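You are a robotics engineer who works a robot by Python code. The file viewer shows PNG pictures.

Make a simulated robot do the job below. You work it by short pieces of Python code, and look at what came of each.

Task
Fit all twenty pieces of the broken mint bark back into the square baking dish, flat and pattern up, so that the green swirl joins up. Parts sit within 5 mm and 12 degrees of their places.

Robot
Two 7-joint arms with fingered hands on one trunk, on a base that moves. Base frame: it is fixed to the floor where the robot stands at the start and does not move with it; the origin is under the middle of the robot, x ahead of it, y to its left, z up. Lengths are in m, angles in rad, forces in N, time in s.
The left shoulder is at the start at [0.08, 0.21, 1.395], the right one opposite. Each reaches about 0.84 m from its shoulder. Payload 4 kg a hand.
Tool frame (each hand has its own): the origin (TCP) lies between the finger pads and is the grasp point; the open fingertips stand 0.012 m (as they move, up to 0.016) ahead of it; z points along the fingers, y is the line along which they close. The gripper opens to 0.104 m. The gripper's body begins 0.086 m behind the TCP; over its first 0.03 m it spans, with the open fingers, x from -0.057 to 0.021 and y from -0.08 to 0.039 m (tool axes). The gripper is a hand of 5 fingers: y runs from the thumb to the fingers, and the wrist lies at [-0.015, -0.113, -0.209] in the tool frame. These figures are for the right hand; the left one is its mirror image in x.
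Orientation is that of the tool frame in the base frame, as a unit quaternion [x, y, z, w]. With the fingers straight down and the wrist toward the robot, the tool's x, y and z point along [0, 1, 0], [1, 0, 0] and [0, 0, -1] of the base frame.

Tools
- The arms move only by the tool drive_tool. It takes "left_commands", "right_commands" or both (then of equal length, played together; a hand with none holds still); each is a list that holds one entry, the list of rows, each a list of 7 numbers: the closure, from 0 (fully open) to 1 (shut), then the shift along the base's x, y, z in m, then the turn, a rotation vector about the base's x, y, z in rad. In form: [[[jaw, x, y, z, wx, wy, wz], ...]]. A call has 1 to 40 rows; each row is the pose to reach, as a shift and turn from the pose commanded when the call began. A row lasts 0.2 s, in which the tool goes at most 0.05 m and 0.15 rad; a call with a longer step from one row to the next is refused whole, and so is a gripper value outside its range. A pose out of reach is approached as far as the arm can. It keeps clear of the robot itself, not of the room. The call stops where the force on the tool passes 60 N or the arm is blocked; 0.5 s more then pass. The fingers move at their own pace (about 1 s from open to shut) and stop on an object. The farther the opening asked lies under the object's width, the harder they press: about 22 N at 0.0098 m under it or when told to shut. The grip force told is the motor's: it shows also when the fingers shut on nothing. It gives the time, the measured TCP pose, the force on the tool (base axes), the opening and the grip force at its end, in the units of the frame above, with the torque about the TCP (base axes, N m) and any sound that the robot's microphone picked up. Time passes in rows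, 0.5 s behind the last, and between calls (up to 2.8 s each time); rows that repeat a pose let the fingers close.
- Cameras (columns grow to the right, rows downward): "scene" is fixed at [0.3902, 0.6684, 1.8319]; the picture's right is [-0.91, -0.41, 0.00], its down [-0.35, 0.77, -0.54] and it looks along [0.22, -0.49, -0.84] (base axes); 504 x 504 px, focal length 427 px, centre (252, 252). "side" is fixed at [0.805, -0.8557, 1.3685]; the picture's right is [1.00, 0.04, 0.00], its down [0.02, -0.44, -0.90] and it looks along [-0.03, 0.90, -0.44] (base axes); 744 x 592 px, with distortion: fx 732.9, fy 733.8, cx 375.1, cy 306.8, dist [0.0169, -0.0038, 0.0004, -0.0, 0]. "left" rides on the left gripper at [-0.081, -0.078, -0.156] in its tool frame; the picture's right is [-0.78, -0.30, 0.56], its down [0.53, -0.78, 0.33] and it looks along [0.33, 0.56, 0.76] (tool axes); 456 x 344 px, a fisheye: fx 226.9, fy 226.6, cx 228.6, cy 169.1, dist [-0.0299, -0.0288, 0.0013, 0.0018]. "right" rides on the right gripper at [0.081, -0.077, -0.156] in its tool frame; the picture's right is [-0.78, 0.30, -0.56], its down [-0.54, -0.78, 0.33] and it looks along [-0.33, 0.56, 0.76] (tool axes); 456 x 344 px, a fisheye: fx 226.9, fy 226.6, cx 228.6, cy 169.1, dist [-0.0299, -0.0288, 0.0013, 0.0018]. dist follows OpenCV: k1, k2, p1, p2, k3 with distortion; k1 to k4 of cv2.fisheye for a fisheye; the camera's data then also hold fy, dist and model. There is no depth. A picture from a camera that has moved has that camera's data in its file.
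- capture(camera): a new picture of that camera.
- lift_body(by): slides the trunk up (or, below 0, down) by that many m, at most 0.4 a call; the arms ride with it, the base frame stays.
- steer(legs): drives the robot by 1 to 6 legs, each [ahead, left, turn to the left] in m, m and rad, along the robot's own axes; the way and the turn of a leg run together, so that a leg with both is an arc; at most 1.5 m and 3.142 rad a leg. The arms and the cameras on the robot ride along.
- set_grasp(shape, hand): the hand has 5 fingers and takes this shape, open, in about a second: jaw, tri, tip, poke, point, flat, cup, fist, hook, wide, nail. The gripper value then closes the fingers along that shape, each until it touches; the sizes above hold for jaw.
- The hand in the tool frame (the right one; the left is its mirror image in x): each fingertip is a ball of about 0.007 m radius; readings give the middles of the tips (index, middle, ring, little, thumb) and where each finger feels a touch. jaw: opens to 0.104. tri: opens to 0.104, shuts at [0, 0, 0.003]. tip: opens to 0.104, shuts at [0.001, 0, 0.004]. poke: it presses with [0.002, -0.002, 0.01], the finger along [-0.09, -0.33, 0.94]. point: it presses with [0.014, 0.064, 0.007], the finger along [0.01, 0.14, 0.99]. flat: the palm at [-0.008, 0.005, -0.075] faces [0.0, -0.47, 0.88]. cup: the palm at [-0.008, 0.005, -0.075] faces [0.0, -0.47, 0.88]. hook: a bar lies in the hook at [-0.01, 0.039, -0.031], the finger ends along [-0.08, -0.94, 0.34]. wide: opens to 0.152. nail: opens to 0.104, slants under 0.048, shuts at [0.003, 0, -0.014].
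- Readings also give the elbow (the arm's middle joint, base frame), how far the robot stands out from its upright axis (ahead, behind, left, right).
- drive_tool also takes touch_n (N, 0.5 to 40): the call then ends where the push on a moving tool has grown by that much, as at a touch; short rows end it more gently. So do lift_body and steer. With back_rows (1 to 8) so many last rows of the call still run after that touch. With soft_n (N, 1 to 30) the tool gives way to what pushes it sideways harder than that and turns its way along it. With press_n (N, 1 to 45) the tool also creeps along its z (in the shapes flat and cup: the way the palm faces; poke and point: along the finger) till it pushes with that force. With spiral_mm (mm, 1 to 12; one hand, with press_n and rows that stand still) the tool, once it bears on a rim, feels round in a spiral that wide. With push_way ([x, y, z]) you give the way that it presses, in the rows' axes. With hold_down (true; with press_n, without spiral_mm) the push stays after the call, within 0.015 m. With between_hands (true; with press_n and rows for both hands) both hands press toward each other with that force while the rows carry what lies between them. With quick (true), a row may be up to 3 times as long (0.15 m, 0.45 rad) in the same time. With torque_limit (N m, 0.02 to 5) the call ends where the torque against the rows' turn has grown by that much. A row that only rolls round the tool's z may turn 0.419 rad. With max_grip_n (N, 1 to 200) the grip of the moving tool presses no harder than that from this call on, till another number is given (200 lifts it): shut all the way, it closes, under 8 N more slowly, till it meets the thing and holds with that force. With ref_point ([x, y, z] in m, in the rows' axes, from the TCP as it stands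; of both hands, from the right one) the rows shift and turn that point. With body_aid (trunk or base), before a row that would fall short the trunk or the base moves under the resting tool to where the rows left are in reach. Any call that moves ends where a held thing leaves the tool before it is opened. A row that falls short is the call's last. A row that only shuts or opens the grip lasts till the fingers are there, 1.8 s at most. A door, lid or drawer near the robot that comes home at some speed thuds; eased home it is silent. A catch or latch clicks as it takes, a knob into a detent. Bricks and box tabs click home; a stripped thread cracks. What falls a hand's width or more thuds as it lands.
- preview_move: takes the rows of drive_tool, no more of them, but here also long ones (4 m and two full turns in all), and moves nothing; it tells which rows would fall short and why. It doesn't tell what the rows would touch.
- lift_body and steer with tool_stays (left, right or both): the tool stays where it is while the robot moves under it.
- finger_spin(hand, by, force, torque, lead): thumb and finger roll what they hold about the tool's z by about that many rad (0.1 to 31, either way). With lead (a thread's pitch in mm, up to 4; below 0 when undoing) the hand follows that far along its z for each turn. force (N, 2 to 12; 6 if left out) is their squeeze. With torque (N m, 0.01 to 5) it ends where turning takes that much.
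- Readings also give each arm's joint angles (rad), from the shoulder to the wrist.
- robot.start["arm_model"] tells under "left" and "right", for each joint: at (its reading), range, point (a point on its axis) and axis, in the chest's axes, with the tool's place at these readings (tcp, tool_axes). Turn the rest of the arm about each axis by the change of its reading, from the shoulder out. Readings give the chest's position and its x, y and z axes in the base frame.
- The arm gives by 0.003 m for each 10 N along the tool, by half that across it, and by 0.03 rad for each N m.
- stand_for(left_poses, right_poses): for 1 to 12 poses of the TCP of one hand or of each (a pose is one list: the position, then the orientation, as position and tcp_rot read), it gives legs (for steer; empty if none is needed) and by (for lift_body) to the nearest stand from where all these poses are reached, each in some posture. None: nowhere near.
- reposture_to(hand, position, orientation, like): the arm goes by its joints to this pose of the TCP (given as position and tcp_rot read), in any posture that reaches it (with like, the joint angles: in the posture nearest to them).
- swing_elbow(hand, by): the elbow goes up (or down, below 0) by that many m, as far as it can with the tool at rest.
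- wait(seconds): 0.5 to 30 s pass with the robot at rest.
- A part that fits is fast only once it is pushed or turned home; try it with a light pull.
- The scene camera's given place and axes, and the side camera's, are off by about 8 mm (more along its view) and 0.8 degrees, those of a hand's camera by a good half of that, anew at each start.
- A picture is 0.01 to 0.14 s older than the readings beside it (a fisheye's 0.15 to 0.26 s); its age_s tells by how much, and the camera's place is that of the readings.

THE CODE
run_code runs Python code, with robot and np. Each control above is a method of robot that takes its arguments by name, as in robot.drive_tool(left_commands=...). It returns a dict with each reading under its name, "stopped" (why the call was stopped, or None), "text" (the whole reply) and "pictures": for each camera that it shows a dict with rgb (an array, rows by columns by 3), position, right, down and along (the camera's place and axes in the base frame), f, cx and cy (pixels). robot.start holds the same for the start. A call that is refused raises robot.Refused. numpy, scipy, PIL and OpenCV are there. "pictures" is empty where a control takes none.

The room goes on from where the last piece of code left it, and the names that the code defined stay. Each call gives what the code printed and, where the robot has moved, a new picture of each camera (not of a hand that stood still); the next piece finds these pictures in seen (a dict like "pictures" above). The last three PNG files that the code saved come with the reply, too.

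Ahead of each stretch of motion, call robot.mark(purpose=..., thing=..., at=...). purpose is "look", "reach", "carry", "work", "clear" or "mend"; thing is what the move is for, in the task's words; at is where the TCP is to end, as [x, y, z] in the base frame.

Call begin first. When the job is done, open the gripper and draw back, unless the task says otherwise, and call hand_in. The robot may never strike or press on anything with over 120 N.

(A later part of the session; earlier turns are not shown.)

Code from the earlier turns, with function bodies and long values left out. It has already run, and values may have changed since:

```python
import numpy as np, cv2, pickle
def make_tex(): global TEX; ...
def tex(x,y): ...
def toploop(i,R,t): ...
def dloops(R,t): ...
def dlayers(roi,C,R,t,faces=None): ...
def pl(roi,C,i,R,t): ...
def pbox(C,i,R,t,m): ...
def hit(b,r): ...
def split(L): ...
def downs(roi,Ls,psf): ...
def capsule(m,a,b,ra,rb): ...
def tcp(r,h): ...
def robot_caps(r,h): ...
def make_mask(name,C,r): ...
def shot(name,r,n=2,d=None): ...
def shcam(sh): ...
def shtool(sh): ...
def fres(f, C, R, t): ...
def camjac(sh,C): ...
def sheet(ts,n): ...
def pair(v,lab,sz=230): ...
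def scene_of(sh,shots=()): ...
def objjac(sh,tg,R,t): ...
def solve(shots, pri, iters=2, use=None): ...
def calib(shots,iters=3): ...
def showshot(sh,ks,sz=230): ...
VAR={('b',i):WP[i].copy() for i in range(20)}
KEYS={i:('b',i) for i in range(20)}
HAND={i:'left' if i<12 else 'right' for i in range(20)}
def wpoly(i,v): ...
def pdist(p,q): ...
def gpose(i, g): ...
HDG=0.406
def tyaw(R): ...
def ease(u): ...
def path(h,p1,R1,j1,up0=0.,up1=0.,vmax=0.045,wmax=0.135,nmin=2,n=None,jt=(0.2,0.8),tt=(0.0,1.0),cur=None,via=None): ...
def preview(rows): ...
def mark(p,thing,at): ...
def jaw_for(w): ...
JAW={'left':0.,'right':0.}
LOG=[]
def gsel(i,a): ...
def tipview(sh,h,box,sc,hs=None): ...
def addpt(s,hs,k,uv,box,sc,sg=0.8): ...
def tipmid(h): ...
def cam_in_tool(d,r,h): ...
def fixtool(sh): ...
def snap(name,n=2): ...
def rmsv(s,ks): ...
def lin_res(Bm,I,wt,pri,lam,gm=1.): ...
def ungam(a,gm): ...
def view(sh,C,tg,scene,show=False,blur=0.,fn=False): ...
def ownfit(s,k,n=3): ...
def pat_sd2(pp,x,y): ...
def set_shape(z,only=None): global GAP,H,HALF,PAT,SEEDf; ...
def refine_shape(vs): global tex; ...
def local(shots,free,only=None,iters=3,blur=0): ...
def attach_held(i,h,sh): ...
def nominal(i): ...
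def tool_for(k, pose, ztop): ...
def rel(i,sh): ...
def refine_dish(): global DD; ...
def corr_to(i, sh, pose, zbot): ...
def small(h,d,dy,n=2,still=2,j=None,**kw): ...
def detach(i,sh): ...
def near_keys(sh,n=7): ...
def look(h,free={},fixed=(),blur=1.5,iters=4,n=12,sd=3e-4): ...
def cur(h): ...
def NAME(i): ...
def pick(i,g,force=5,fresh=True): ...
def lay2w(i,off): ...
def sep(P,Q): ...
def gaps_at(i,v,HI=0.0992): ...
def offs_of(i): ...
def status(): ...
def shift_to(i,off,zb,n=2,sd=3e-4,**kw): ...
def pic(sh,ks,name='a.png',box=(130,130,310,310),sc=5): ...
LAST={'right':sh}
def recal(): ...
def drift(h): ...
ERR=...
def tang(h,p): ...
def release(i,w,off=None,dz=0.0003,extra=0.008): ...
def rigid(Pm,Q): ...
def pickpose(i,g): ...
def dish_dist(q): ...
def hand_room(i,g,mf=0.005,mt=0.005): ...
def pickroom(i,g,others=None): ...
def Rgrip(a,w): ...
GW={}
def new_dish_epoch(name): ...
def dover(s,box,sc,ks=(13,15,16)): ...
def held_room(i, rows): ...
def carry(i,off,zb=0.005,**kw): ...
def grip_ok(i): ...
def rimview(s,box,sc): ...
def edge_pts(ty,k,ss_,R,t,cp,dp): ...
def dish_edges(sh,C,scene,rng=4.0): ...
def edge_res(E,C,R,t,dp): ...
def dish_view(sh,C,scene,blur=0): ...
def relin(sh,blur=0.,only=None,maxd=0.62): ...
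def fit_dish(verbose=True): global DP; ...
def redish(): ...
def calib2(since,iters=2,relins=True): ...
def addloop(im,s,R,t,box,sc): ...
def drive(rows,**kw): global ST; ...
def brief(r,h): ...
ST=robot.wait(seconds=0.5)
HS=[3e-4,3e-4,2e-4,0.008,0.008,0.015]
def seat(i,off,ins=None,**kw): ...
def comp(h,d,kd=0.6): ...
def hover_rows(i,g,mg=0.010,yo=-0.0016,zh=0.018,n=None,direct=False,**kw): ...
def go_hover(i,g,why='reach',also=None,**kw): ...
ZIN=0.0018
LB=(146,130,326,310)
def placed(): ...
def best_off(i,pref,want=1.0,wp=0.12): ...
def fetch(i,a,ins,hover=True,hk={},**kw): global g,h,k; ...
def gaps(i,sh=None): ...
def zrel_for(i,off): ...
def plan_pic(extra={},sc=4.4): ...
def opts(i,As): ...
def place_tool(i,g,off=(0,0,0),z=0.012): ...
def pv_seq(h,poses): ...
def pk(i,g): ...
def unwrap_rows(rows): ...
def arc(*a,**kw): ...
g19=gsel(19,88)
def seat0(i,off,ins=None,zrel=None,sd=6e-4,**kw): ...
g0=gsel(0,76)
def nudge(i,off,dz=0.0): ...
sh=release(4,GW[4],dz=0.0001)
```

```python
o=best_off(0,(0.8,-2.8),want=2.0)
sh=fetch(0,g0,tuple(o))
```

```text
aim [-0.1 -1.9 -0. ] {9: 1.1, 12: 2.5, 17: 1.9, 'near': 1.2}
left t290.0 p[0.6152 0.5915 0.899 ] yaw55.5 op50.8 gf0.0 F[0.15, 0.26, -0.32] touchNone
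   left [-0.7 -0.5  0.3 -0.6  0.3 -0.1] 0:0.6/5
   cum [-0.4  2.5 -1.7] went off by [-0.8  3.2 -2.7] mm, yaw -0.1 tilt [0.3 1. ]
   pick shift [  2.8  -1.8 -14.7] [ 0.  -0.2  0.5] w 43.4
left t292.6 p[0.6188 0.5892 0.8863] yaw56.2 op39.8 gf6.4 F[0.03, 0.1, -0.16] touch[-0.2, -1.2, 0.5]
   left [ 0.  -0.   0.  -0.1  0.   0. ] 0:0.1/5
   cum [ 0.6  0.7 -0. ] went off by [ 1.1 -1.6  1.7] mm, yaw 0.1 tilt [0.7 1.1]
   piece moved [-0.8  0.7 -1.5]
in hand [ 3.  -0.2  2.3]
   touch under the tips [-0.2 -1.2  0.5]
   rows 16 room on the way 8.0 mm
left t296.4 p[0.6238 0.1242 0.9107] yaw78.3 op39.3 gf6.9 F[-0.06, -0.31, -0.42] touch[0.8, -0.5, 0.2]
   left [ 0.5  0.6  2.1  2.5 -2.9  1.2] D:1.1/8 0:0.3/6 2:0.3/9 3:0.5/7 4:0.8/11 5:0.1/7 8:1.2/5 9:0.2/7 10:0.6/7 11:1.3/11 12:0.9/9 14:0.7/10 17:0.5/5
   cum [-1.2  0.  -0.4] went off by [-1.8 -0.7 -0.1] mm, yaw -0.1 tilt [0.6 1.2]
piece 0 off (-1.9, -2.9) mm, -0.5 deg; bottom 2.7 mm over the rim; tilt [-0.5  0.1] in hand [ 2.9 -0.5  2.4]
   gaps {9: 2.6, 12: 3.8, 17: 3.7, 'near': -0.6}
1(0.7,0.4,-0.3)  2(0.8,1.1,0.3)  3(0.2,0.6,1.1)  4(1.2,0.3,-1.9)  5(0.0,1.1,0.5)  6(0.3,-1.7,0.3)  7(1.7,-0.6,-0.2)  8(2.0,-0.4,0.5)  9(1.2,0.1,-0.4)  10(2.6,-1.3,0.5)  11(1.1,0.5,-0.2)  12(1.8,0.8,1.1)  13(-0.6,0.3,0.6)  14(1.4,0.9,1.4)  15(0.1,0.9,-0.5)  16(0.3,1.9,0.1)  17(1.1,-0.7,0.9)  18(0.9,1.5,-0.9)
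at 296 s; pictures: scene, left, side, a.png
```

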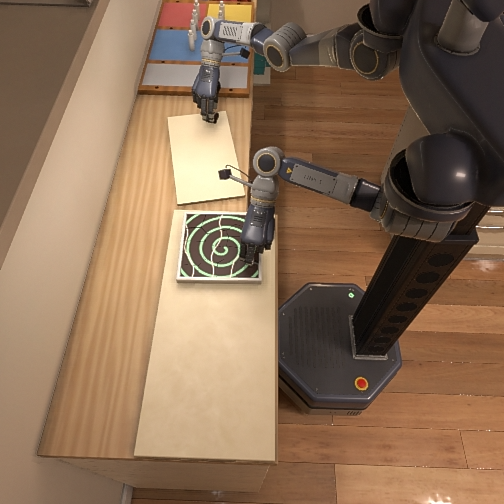

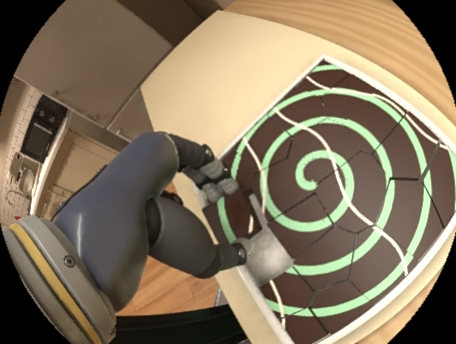

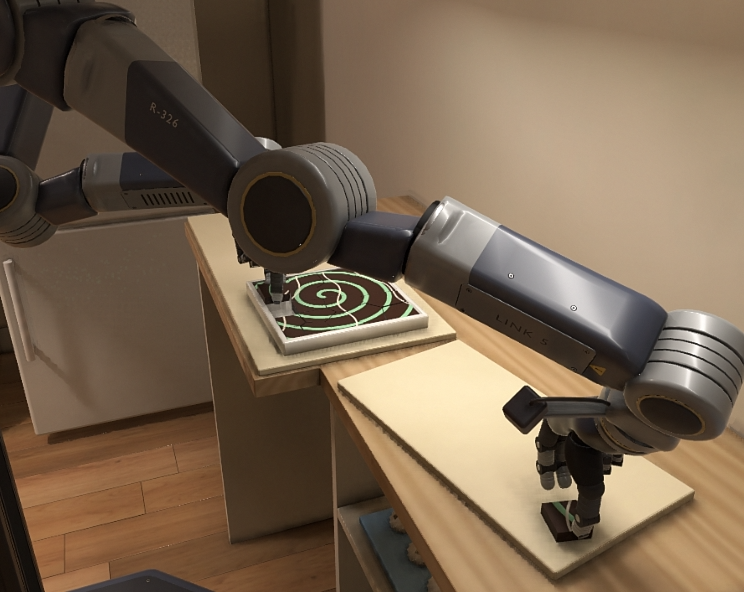

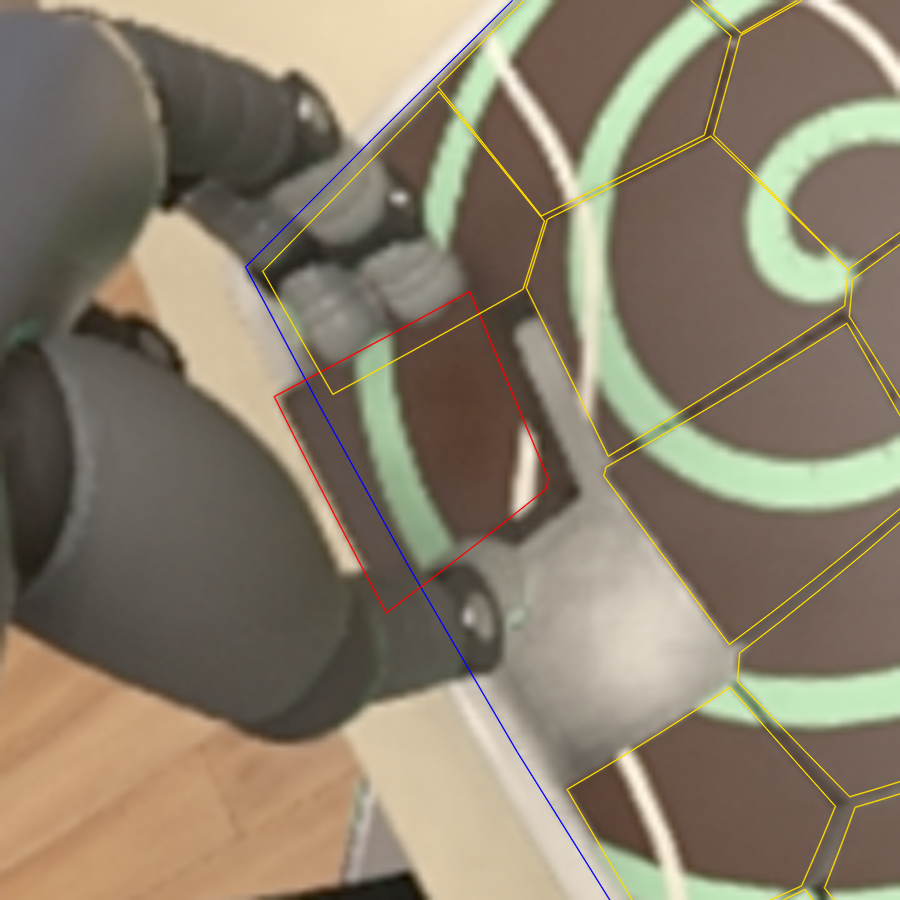

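```python
for o in ((0.4,-1.2,0),(0.5,1.7,0)): print({j:round(float(s)*1e3,1) for j,s in gaps_at(0,lay2w(0,o),0.0994).items()})
gaps(17)
sh=seat(0,(0.5,1.7,0),ins=(0.4,-1.2,0)); pic(sh,placed(),box=LB)
```

```text
{9: 0.7, 12: 2.1, 17: 1.6, 'near': 1.7}
{9: 2.9, 12: 2.4, 17: -1.2, 'near': 1.8}
   gaps {5: 0.1, 12: 0.5, 'near': 2.2, 'left': 1.7}
   release height 10.2
left t298.6 p[0.6263 0.1308 0.9041] yaw78.8 op39.3 gf5.8 F[-0.01, -0.67, -0.1] touch[-0.5, -0.2, -0.6]
   mean F [-0.01, -0.67, -0.1]
   left [ 1.1 -0.8  0.4  3.6 -4.6  0.6] D:1.4/8 0:0.5/7 2:0.4/10 3:0.5/8 4:0.6/15 5:0.2/7 8:1.5/9 9:0.3/8 10:0.8/8 11:1.0/15 12:1.0/10 14:0.6/11 17:0.9/6
   cum [-0.  -0.8  0. ] went off by [ 1.1 -0.9  0.4] mm, yaw -0.1 tilt [0.6 1.1]
piece 0 off (1.4, 1.4) mm, 0.0 deg; bottom -3.9 mm over the rim; tilt [-0.7  0.1] | tool over rim (read) 10.4 (cam) 10.4 in hand [ 2.9 -0.4  2.4]
   gaps {9: 2.4, 12: 1.1, 17: 0.8, 'near': 3.0}
1(0.7,0.4,-0.3)  2(0.7,1.2,0.3)  3(0.2,0.7,1.1)  4(1.0,0.3,-1.7)  5(-0.1,1.1,0.6)  6(0.3,-1.7,0.3)  7(1.7,-0.6,-0.2)  8(2.5,-0.6,1.2)  9(1.5,-0.1,-0.2)  10(2.5,-1.3,0.6)  11(0.7,0.5,-1.3)  12(1.5,0.7,1.3)  13(-0.6,0.3,0.6)  14(1.2,1.0,1.4)  15(0.1,0.9,-0.5)  16(0.3,1.9,0.1)  17(1.3,1.1,-0.3)  18(0.9,1.5,-0.9)
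at 299 s; pictures: scene, left, side, a.png
```

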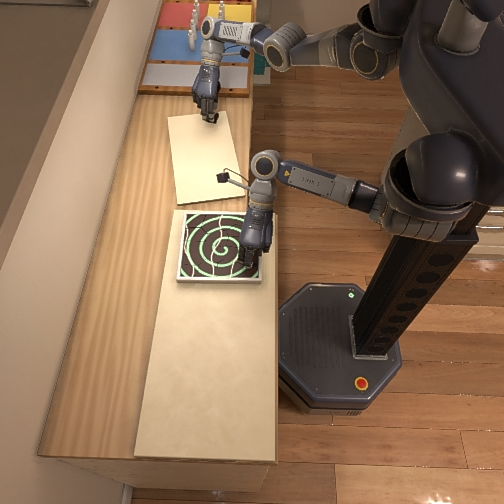

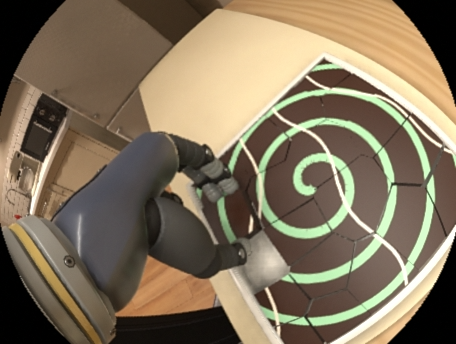

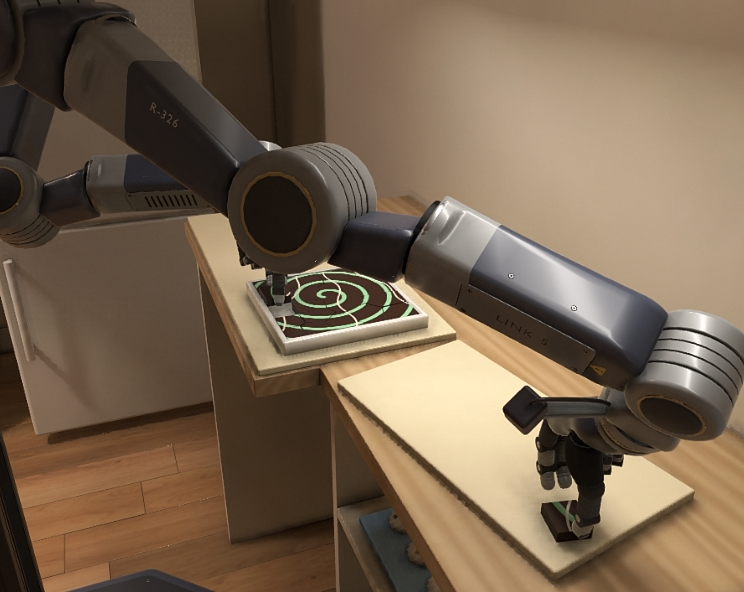

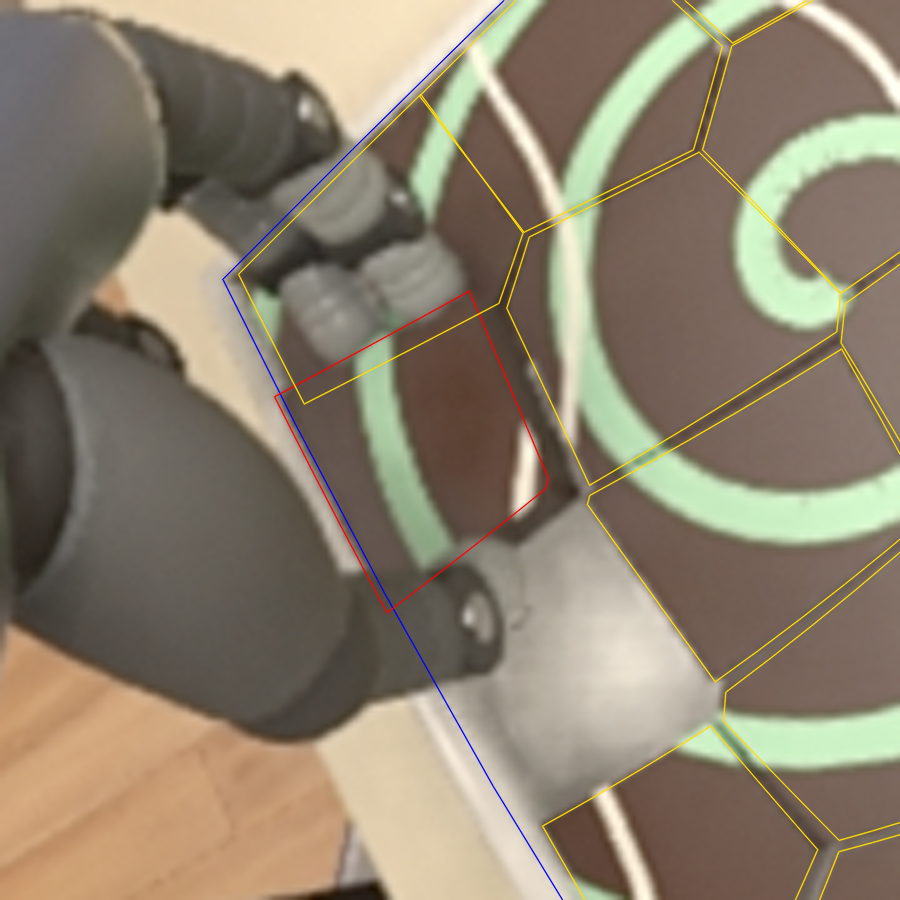

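```python
sh=release(0,GW[0],dz=0.0002); pic(sh,placed(),box=LB); plan_pic()
print(best_off(19,(0.5,0.5),want=2.0,wp=0.01))
```

```text
left t300.3 p[0.6263 0.1308 0.9037] yaw78.8 op51.0 gf0.1 F[0.1, -0.18, 0.29] touchNone
   left [ 1.  -0.3  1.   2.4 -3.6  0.2] D:1.2/8 0:0.5/7 2:0.4/10 3:0.6/8 4:0.7/13 5:0.1/7 8:1.5/8 9:0.2/9 10:1.0/7 11:1.0/12 12:1.0/10 14:0.7/10 17:0.7/8
   cum [-0.  -0.3  0. ] went off by [ 0.   0.5 -0. ] mm, yaw -0.0 tilt [0.5 1.1]
   settled by (tool x,y) [-0.7 -0.7] 0.7 deg
0(1.9,1.1,0.7)  1(0.7,0.4,-0.3)  2(0.7,1.2,0.3)  3(0.2,0.6,1.0)  4(0.9,0.4,-2.1)  5(0.0,1.2,0.5)  6(0.3,-1.7,0.3)  7(1.7,-0.6,-0.2)  8(2.4,-0.6,0.9)  9(1.5,-0.0,-0.1)  10(2.4,-1.2,0.4)  11(0.6,0.6,-1.3)  12(1.5,0.8,1.2)  13(-0.6,0.3,0.6)  14(1.3,1.0,1.3)  15(0.1,0.9,-0.5)  16(0.3,1.9,0.1)  17(1.1,1.2,0.6)  18(0.9,1.5,-0.9)
   gaps {9: 1.8, 12: 0.9, 17: 1.2, 'near': 3.0}
   aim [ 0.7  0.9 -0.1] {0: 1.2, 4: 1.2, 8: 3.6, 9: 2.0, 12: 4.2, 'near': 2.0}
[ 0.71633218  0.93547591 -0.12719042]
at 300 s; pictures: scene, left, side, a.png, plan.png
```

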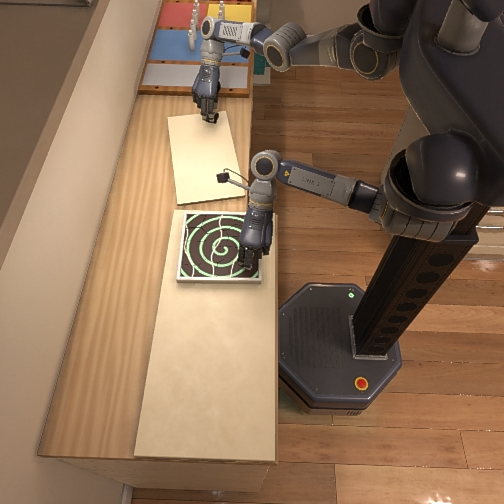

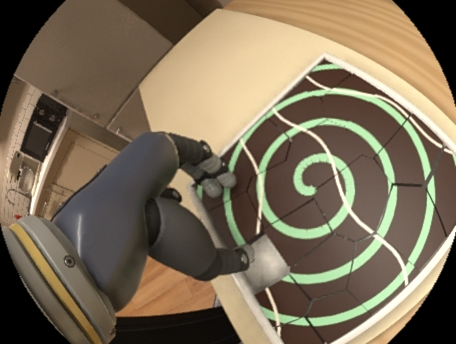

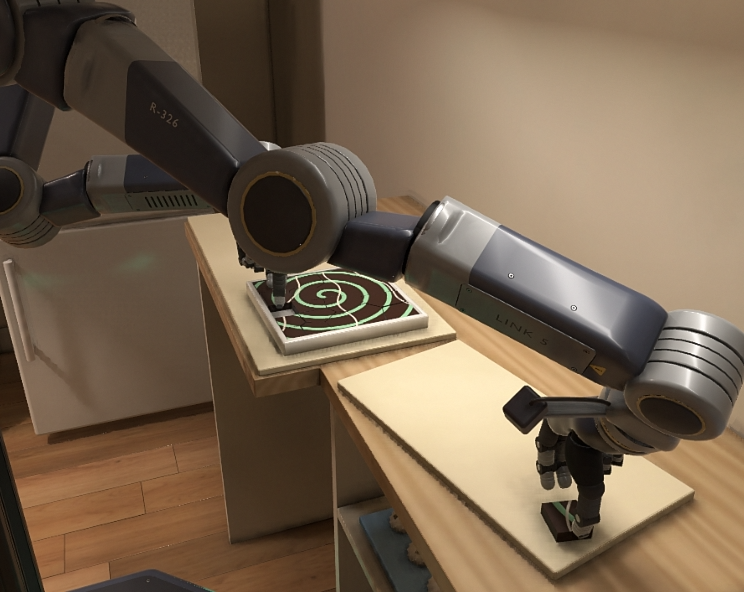

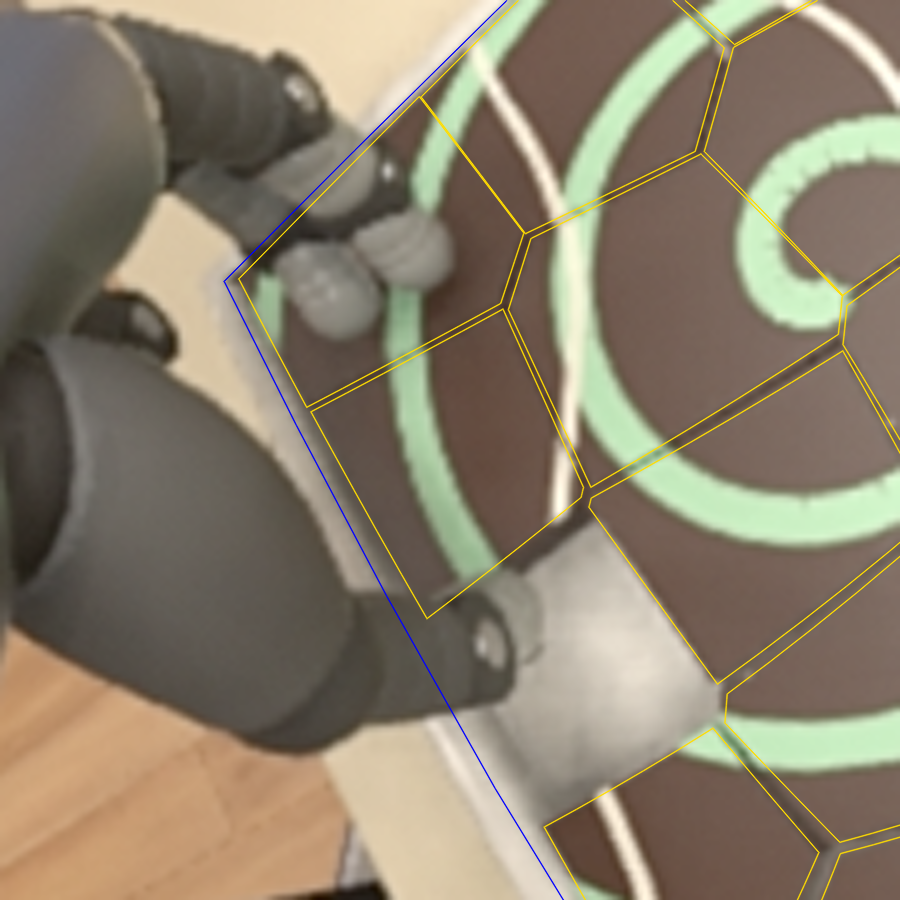

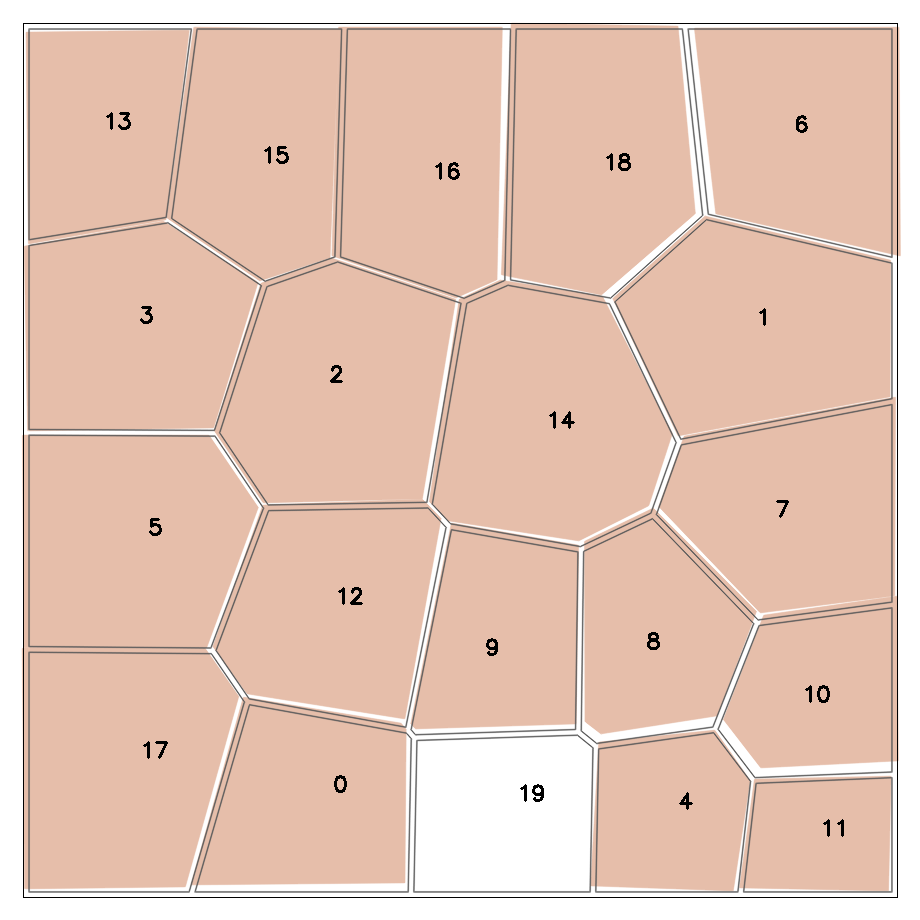

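```python
pL=np.array([0.52,0.40,1.00]); RL=Rgrip(HDG+np.radians(25),0.04)
rowsL=arc('left',pL,RL,None,cur=cur('left'),a=0.07,b=0.0); print(len(rowsL),preview({'left':rowsL})[:200])
print(preview({'right':[[JAW['right'],0,0,-z,0,0,0] for z in (0.006,0.012,0.018,0.022)]})[:500])
print(ST['right_joint angles'] if 'right_joint angles' in ST else None, ST['trunk travel left (down, up)'])
```

```text
11 every row is in reach
left fingertips at the last pose, as now bent (base frame): [[0.548, 0.419, 0.997], [0.535, 0.43, 0.997], [0.496, 0.412, 1.056], [0.486, 0.419, 1.062], [0.497, 0.375, 0.997]]
right hand would fall short: row 1, 2, 3, 4 (row 1: joint 4 at its end (1 is at the shoulder); short by 0.006 m and 0.0 rad; the last pose is in reach with the trunk moved by -0.05 m; with body_aid the robot looks for a place from which the rows are in reach)
right fingertips at the last pose, as now bent (base frame): [[0.954, -0.289, 0.877], [0.971, -0.286, 0.877], [0.993, -0.323, 0.935], [1.004, -0.321, 0.942], [0.972, -0.35, 0.877]]
[0.813, 1.206, -0.162, 0.035, 0.709, -1.621, -2.222] [-0.69, 0.15]
at 300 s; pictures: scene, side
```

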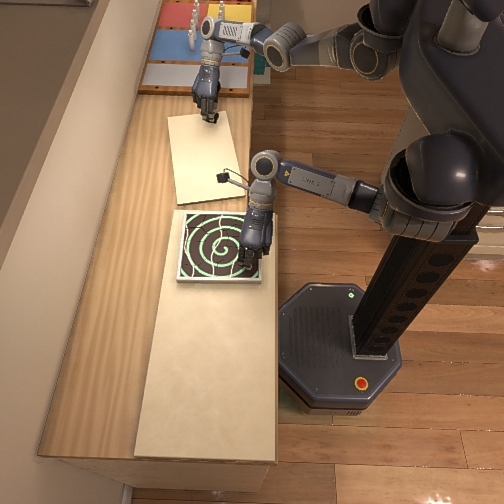

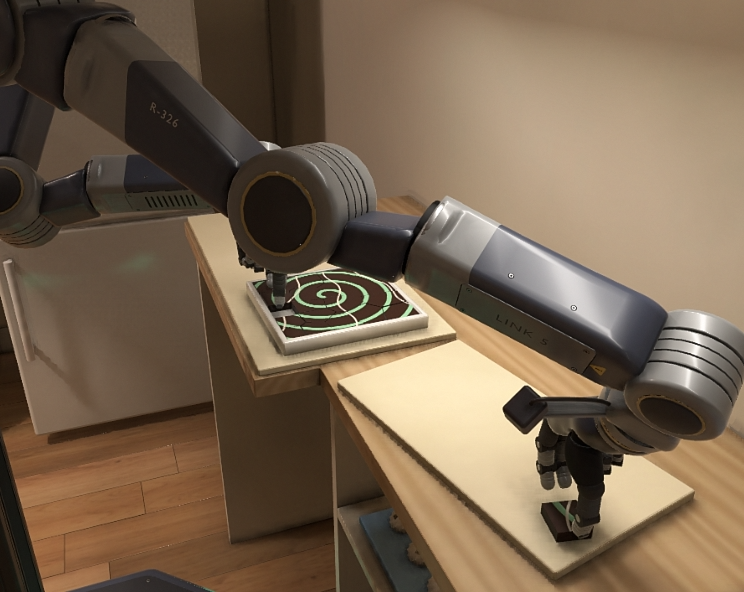

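```python
import subprocess
print(subprocess.run("grep -n -A14 -E '^def (cur|drive|drift|look|pick|brief|tang)\\(' /workdir/runs/start0/lib*.py | cut -c1-260",shell=True,capture_output=True,text=True).stdout[-9000:])
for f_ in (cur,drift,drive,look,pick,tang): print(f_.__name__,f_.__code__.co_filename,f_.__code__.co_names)
```

```text
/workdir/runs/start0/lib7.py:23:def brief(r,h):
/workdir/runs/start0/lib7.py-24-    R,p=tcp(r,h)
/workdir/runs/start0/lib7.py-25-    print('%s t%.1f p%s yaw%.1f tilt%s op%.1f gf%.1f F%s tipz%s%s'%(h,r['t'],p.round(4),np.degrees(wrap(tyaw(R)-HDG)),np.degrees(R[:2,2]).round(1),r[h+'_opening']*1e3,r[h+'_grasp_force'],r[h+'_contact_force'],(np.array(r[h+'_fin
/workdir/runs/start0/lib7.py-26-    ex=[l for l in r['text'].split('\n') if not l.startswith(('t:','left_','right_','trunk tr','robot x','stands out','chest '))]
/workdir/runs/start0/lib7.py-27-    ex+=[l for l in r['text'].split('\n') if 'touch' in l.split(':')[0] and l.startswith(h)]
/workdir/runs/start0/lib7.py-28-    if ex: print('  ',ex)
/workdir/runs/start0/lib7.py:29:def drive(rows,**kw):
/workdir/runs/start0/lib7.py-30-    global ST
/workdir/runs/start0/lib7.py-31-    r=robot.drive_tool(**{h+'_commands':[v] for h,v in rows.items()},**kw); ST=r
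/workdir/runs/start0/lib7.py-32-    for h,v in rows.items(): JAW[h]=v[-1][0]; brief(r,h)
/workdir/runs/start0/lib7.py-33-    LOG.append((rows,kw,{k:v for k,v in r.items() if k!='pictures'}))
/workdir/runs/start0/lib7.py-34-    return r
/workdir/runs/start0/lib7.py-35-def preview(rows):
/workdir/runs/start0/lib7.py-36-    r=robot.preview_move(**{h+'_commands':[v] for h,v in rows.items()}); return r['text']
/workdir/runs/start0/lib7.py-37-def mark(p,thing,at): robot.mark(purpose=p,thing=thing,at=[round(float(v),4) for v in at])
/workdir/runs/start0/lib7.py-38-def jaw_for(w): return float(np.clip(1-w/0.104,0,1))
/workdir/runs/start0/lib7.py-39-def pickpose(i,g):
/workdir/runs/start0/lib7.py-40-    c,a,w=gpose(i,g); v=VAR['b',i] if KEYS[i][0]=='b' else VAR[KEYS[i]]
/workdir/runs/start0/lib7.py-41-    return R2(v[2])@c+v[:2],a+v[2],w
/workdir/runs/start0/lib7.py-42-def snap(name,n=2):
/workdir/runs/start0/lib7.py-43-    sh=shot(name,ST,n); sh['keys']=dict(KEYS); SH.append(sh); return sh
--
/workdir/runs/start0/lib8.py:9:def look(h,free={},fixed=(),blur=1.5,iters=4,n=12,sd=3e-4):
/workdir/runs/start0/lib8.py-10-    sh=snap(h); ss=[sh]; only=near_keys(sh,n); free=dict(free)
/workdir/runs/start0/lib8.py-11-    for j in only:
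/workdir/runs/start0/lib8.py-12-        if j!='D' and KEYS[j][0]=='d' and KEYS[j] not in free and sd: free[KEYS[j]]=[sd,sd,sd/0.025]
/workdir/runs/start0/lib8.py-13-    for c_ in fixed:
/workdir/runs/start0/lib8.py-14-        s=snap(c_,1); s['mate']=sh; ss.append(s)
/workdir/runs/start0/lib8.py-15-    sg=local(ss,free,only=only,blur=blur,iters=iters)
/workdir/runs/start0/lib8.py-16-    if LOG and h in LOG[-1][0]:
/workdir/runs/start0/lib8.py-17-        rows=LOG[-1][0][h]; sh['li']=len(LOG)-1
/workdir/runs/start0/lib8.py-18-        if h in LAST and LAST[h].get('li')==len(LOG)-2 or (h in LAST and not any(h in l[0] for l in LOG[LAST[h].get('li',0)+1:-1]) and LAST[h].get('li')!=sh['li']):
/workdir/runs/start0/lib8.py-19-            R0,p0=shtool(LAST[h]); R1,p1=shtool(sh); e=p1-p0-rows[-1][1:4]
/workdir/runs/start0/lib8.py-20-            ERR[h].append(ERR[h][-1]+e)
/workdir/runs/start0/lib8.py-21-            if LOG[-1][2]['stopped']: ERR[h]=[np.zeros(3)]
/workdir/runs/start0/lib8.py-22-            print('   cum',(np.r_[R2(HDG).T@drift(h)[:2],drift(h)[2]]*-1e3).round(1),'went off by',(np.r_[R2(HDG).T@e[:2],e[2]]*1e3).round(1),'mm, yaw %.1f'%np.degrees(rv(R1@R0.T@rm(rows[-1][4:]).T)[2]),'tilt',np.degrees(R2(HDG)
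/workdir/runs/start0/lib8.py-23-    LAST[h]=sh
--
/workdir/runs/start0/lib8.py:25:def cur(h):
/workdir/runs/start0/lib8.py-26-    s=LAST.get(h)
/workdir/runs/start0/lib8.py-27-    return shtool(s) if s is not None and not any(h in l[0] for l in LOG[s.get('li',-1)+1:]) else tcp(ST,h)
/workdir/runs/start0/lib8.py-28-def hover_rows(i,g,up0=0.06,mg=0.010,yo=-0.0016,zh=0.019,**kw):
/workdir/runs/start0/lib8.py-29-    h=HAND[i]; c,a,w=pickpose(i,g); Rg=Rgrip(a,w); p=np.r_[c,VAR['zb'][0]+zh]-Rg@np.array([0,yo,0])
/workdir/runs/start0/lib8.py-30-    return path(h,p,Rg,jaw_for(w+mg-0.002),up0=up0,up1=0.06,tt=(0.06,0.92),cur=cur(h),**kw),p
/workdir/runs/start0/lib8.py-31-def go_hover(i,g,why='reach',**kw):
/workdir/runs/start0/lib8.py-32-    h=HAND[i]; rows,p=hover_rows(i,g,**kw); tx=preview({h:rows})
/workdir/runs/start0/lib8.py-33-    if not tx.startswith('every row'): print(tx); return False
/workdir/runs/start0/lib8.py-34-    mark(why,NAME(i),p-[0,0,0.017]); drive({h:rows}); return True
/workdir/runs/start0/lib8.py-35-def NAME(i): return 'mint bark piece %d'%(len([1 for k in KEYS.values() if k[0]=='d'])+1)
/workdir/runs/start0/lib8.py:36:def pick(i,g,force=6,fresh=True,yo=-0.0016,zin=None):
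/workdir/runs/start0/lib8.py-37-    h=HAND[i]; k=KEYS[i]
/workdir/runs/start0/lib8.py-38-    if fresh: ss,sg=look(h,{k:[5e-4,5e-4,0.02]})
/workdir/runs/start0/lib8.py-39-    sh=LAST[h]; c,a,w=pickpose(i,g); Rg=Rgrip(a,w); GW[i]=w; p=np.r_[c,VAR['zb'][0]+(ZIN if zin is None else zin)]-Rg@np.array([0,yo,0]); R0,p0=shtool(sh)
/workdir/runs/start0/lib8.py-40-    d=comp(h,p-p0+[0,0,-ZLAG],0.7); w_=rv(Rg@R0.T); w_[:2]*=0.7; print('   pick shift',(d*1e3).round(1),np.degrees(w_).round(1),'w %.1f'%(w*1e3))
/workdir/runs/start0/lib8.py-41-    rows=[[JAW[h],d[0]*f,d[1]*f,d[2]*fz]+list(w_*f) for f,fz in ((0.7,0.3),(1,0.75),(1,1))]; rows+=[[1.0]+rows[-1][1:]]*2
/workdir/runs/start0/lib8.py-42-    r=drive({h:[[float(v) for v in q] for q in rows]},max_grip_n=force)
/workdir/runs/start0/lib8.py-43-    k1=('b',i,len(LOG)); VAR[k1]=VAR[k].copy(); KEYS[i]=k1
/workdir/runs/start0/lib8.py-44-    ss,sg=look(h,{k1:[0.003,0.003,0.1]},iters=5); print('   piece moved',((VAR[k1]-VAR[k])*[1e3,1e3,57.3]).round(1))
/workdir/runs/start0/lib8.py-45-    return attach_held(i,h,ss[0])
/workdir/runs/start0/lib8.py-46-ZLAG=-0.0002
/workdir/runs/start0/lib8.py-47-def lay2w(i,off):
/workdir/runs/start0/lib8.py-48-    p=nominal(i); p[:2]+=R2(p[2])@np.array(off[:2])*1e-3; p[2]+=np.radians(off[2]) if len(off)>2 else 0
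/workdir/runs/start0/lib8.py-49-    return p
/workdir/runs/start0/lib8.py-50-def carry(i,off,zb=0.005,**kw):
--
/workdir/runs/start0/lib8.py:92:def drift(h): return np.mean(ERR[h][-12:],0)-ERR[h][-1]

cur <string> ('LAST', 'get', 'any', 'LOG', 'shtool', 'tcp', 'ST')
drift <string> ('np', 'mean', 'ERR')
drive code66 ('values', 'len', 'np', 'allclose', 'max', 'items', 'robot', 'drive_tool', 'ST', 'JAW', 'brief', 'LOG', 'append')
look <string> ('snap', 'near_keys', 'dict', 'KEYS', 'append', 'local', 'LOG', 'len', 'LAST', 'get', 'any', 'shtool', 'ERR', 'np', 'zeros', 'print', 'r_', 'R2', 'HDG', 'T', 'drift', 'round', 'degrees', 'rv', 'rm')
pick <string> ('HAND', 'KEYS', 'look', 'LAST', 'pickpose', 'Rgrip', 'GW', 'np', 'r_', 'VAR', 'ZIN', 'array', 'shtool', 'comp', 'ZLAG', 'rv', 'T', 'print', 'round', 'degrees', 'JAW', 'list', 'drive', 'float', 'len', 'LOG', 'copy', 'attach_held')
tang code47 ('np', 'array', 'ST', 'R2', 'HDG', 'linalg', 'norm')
at 300 s; pictures: none, as the robot has not moved
```

```python
pL=np.array([0.52,0.40,1.05]); rowsL=arc('left',pL,RL,None,cur=cur('left'),a=0.09,b=0.0); tx=preview({'left':rowsL}); print(len(rowsL),tx[:30])
if tx.startswith('every row'):
    mark('clear','mint bark piece 19',pL); r=drive({'left':rowsL})
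    c,a,w=pickpose(19,g19); mark('reach',NAME(19),np.r_[c,VAR['zb'][0]+ZIN])
    p_before=tcp(ST,'right')[1]
    r=robot.lift_body(by=-0.05,tool_stays='right'); ST=r
    LOG.append(({'right':[[JAW['right'],0,0,0,0,0,0]],'left':[[JAW['left'],0,0,-0.05,0,0,0]]},{'lift':-0.05},{k_:v for k_,v in r.items() if k_!='pictures'}))
    print(r['stopped']); brief(r,'right'); brief(r,'left'); print(p_before, r['right_joint angles'])
    print(preview({'right':[[JAW['right'],0,0,-z,0,0,0] for z in (0.006,0.012,0.018,0.022)]})[:200])
```

```text
12 every row is in reach
left fin
left t303.8 p[0.5208 0.4009 1.0516] yaw25.0 op51.0 gf0.1 F[-0.04, 0.31, 0.28] touchNone
None
right t304.3 p[ 0.966  -0.32    0.9012] yaw76.5 op47.4 gf0.1 F[-0.5, 0.3, 1.0] touchNone
   ['right hand out of reach, approached as far as the arm can: row 1']
left t304.3 p[0.5207 0.4009 1.0516] yaw25.0 op51.0 gf0.0 F[0.0, 1.0, -0.1] touchNone
   ['right hand out of reach, approached as far as the arm can: row 1']
[ 0.966  -0.3199  0.9011] [0.815, 1.206, -0.162, 0.033, 0.709, -1.621, -2.224]
right hand would fall short: row 3, 4 (row 3: joint 4 at its end (1 is at the shoulder); short by 0.008 m and 0.0 rad; the last pose is in reach with the trunk moved by -0.05 m; with body_aid the robo
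at 304 s; pictures: scene, left, side
```

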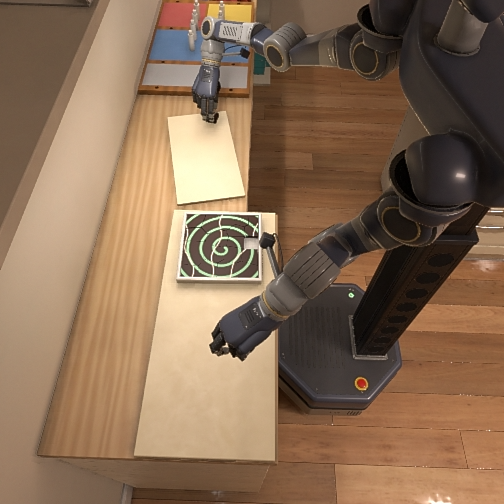

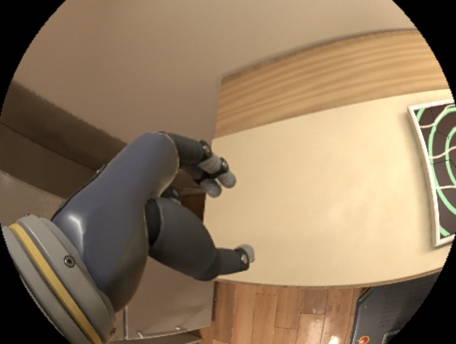

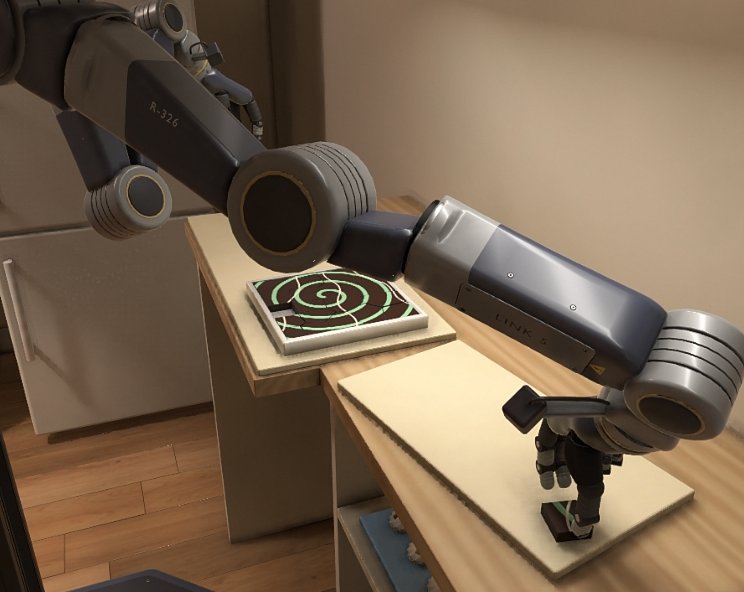

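```python
print(r['text'])
print(LOG[-2][2]['text'] if 'text' in LOG[-2][2] else '')
J=JAW['right']
for rows in ([[J,0,0,0,0,0,0]],[[J,0,0,0.01,0,0,0]],[[J,0,0,0.05,0,0,0]],[[J,0,0,-0.008,0,0,0],[J,0,0,-0.012,0,0,0],[J,0,0,-0.016,0,0,0]],[[J,-0.003,0,-0.016,0,0,0]]):
    print(rows[-1],preview({'right':rows}).split('\n')[0][:300])
```

```text
t: 304.3
left_position: [0.5207, 0.4009, 1.0516]
left_tcp_rot: [0.356, 0.935, 0.008, 0.001]
left_contact_force: [0.0, 1.0, -0.1]
left_moment: [0.0, -0.01, 0.03]
left_opening: 0.051
left_grasp_force: 0.0
left_shape: tri
left_fingertips: [[-0.009, 0.0321, 0.0039], [0.0077, 0.0318, 0.0041], [0.0251, -0.007, -0.0557], [0.037, -0.0087, -0.0622], [0.0001, -0.0347, 0.0023]]
left_joint angles: [-0.754, 0.435, 1.403, 2.347, -0.225, -1.751, -0.461]
left_elbow: [0.4219, 0.1137, 1.0416]
right_position: [0.966, -0.32, 0.9012]
right_tcp_rot: [-0.085, 0.996, 0.008, 0.003]
right_contact_force: [-0.5, 0.3, 1.0]
right_moment: [0.0, 0.01, -0.03]
right_opening: 0.0474
right_grasp_force: 0.1
right_shape: tri
right_fingertips: [[0.0082, 0.0312, 0.0044], [-0.0094, 0.0306, 0.0034], [-0.0253, -0.0087, -0.0554], [-0.0358, -0.0083, -0.0618], [0.001, -0.032, 0.0034]]
right_joint angles: [0.815, 1.206, -0.162, 0.033, 0.709, -1.621, -2.224]
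right_elbow: [0.7302, -0.3226, 1.1888]
right hand out of reach, approached as far as the arm can: row 1
trunk travel left (down, up): [-0.69, 0.15]
robot x, y, heading: [0.3199, -0.0498, 0.406]
stands out: [0.55, 0.27, 0.4, 0.681]
chest position: [0.3265, -0.049, 1.3149]
chest axes: [[0.9182, 0.3962, -0.0023], [-0.3962, 0.9182, 0.0011], [0.0026, -0.0001, 1.0]]
t: 303.8
left_position: [0.5208, 0.4009, 1.0516]
left_tcp_rot: [0.356, 0.935, 0.008, 0.001]
left_contact_force: [-0.3, -0.3, -0.6]
left_mean force: [-0.04, 0.31, 0.28]
left_moment: [-0.01, 0.03, 0.01]
left_opening: 0.051
left_grasp_force: 0.1
left_shape: tri
left_fingertips: [[-0.009, 0.0321, 0.0039], [0.0077, 0.0318, 0.0041], [0.0251, -0.007, -0.0557], [0.037, -0.0087, -0.0622], [0.0001, -0.0347, 0.0023]]
left_joint angles: [-0.752, 0.435, 1.403, 2.346, -0.225, -1.751, -0.461]
left_elbow: [0.4219, 0.1137, 1.0416]
right_position: [0.966, -0.3199, 0.9011]
right_tcp_rot: [-0.085, 0.996, 0.008, 0.003]
right_contact_force: [0.6, 0.3, -0.1]
right_mean force: [0.26, 0.1, -0.08]
right_moment: [0.01, 0.01, -0.01]
right_opening: 0.0474
right_grasp_force: 0.2
right_shape: tri
right_fingertips: [[0.0082, 0.0312, 0.0044], [-0.0094, 0.0306, 0.0034], [-0.0253, -0.0087, -0.0554], [-0.0358, -0.0083, -0.0618], [0.001, -0.032, 0.0034]]
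right_joint angles: [0.815, 1.206, -0.162, 0.033, 0.709, -1.621, -2.224]
right_elbow: [0.7302, -0.3226, 1.1888]
left joints allow a turn about the tool's z of: [0.524, -3.84]
trunk travel left (down, up): [-0.69, 0.15]
robot x, y, heading: [0.3199, -0.0498, 0.406]
stands out: [0.55, 0.27, 0.4, 0.68]
chest position: [0.3265, -0.0489, 1.3149]
chest axes: [[0.9182, 0.3962, -0.0023], [-0.3962, 0.9182, 0.0011], [0.0026, -0.0001, 1.0]]
[0.53676, 0, 0, 0, 0, 0, 0] every row is in reach
[0.53676, 0, 0, 0.01, 0, 0, 0] every row is in reach
[0.53676, 0, 0, 0.05, 0, 0, 0] every row is in reach
[0.53676, 0, 0, -0.016, 0, 0, 0] right hand would fall short: row 3 (row 3: joint 4 at its end (1 is at the shoulder); short by 0.006 m and 0.0 rad; the last pose is in reach with the trunk moved by -0.05 m; with body_aid the robot looks for a place from which the rows are in reach)
[0.53676, -0.003, 0, -0.016, 0, 0, 0] every row is in reach
at 304 s; pictures: scene, side
```

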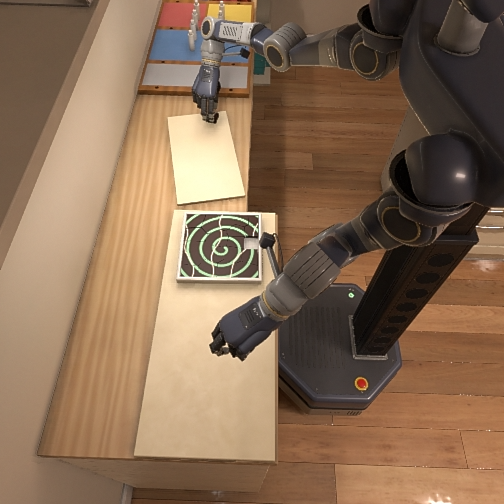

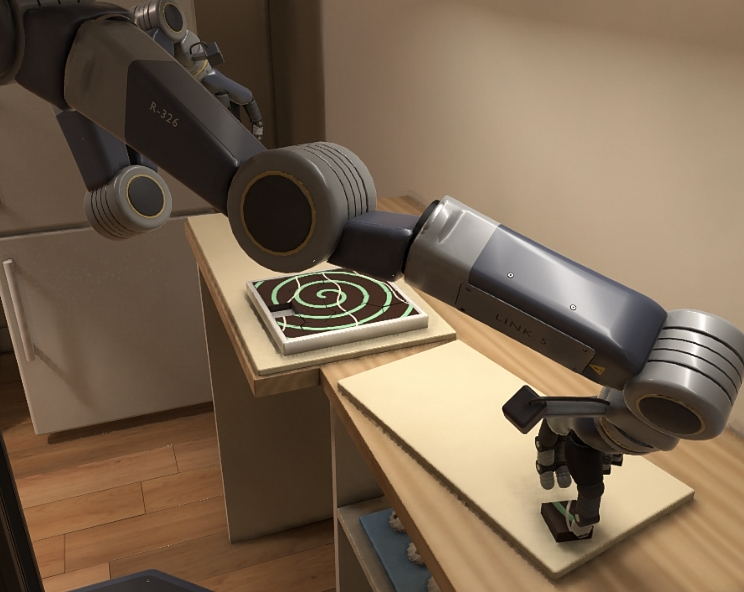

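```python
c,a,w=pickpose(19,g19); mark('reach',NAME(19),np.r_[c,VAR['zb'][0]+ZIN])
r=robot.lift_body(by=-0.05,tool_stays='right'); ST=r
LOG.append(({'right':[[JAW['right'],0,0,0,0,0,0]],'left':[[JAW['left'],0,0,-0.05,0,0,0]]},{'lift':-0.05},{k_:v for k_,v in r.items() if k_!='pictures'}))
print(r['stopped']); brief(r,'right'); brief(r,'left'); print(r['right_joint angles'],r['chest position'])
print(preview({'right':[[JAW['right'],0.003,0,-z,0,0,0] for z in (0.006,0.012,0.018,0.030)]})[:200])
```

```text
None
right t305.7 p[ 0.9658 -0.32    0.9016] yaw76.4 op47.4 gf0.0 F[-0.2, 0.5, -0.3] touchNone
left t305.7 p[0.5196 0.3996 1.0021] yaw25.2 op51.0 gf0.1 F[-0.7, -0.5, -0.1] touchNone
[0.845, 1.131, -0.175, 0.353, 0.733, -1.81, -2.075] [0.3258, -0.0485, 1.2647]
every row is in reach
right fingertips at the last pose, as now bent (base frame): [[0.955, -0.288, 0.869], [0.972, -0.285, 0.869], [0.994, -0.322, 0.927], [1.005, -0.32, 0.934], [0.974, -0.349, 0.869
at 306 s; pictures: scene, left, side
```

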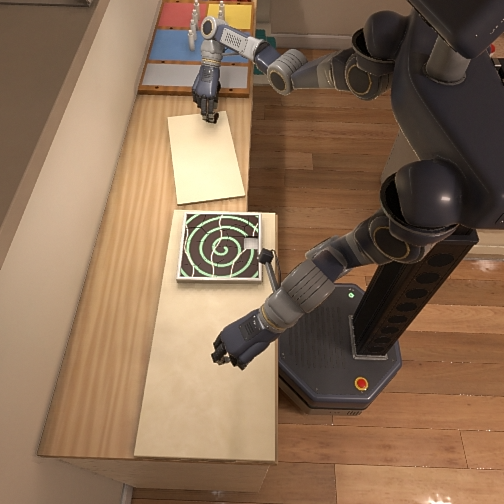

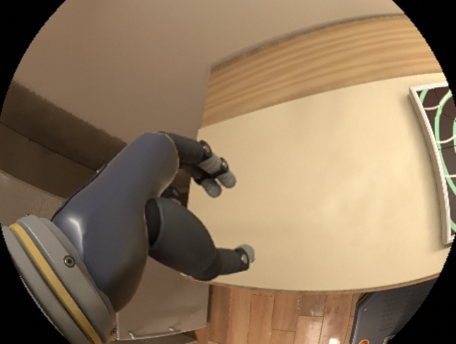

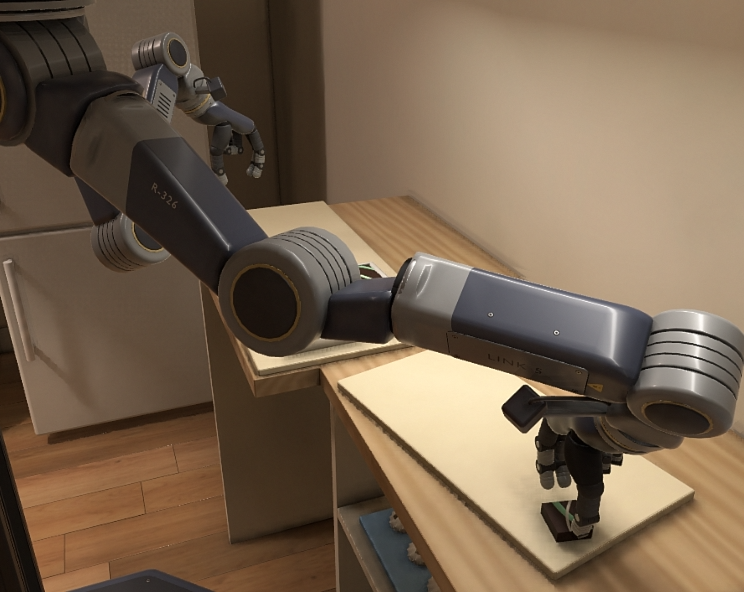

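```python
ERR['right']=[np.zeros(3)]
sh=fetch(19,g19,(0.7,0.9,0),hover=False)
```

```text
right [-0.2  0.3  0.1  0.4 -0.1 -0. ] 19:0.5/13
   pick shift [  1.6   0.  -15.2] [0.2 0.3 0.2] w 40.2
right t309.0 p[ 0.9657 -0.3167  0.8868] yaw76.6 op35.2 gf6.0 F[-0.18, -0.12, 0.01] touch[-0.6, -0.7, 0.8]
   right [ 0.  -0.1 -0.5 -0.4  0.3 -0. ] 19:1.0/13
   cum [0.2 1.2 0.6] went off by [0.4 2.4 1.2] mm, yaw -0.1 tilt [0.6 1. ]
   piece moved [-0.2  1.9  3. ]
in hand [-0.2 -2.   3. ]
   touch under the tips [-0.6 -0.7  0.8]
CHECK THE GRIP
at 309 s; pictures: scene, right, side, a.png
```

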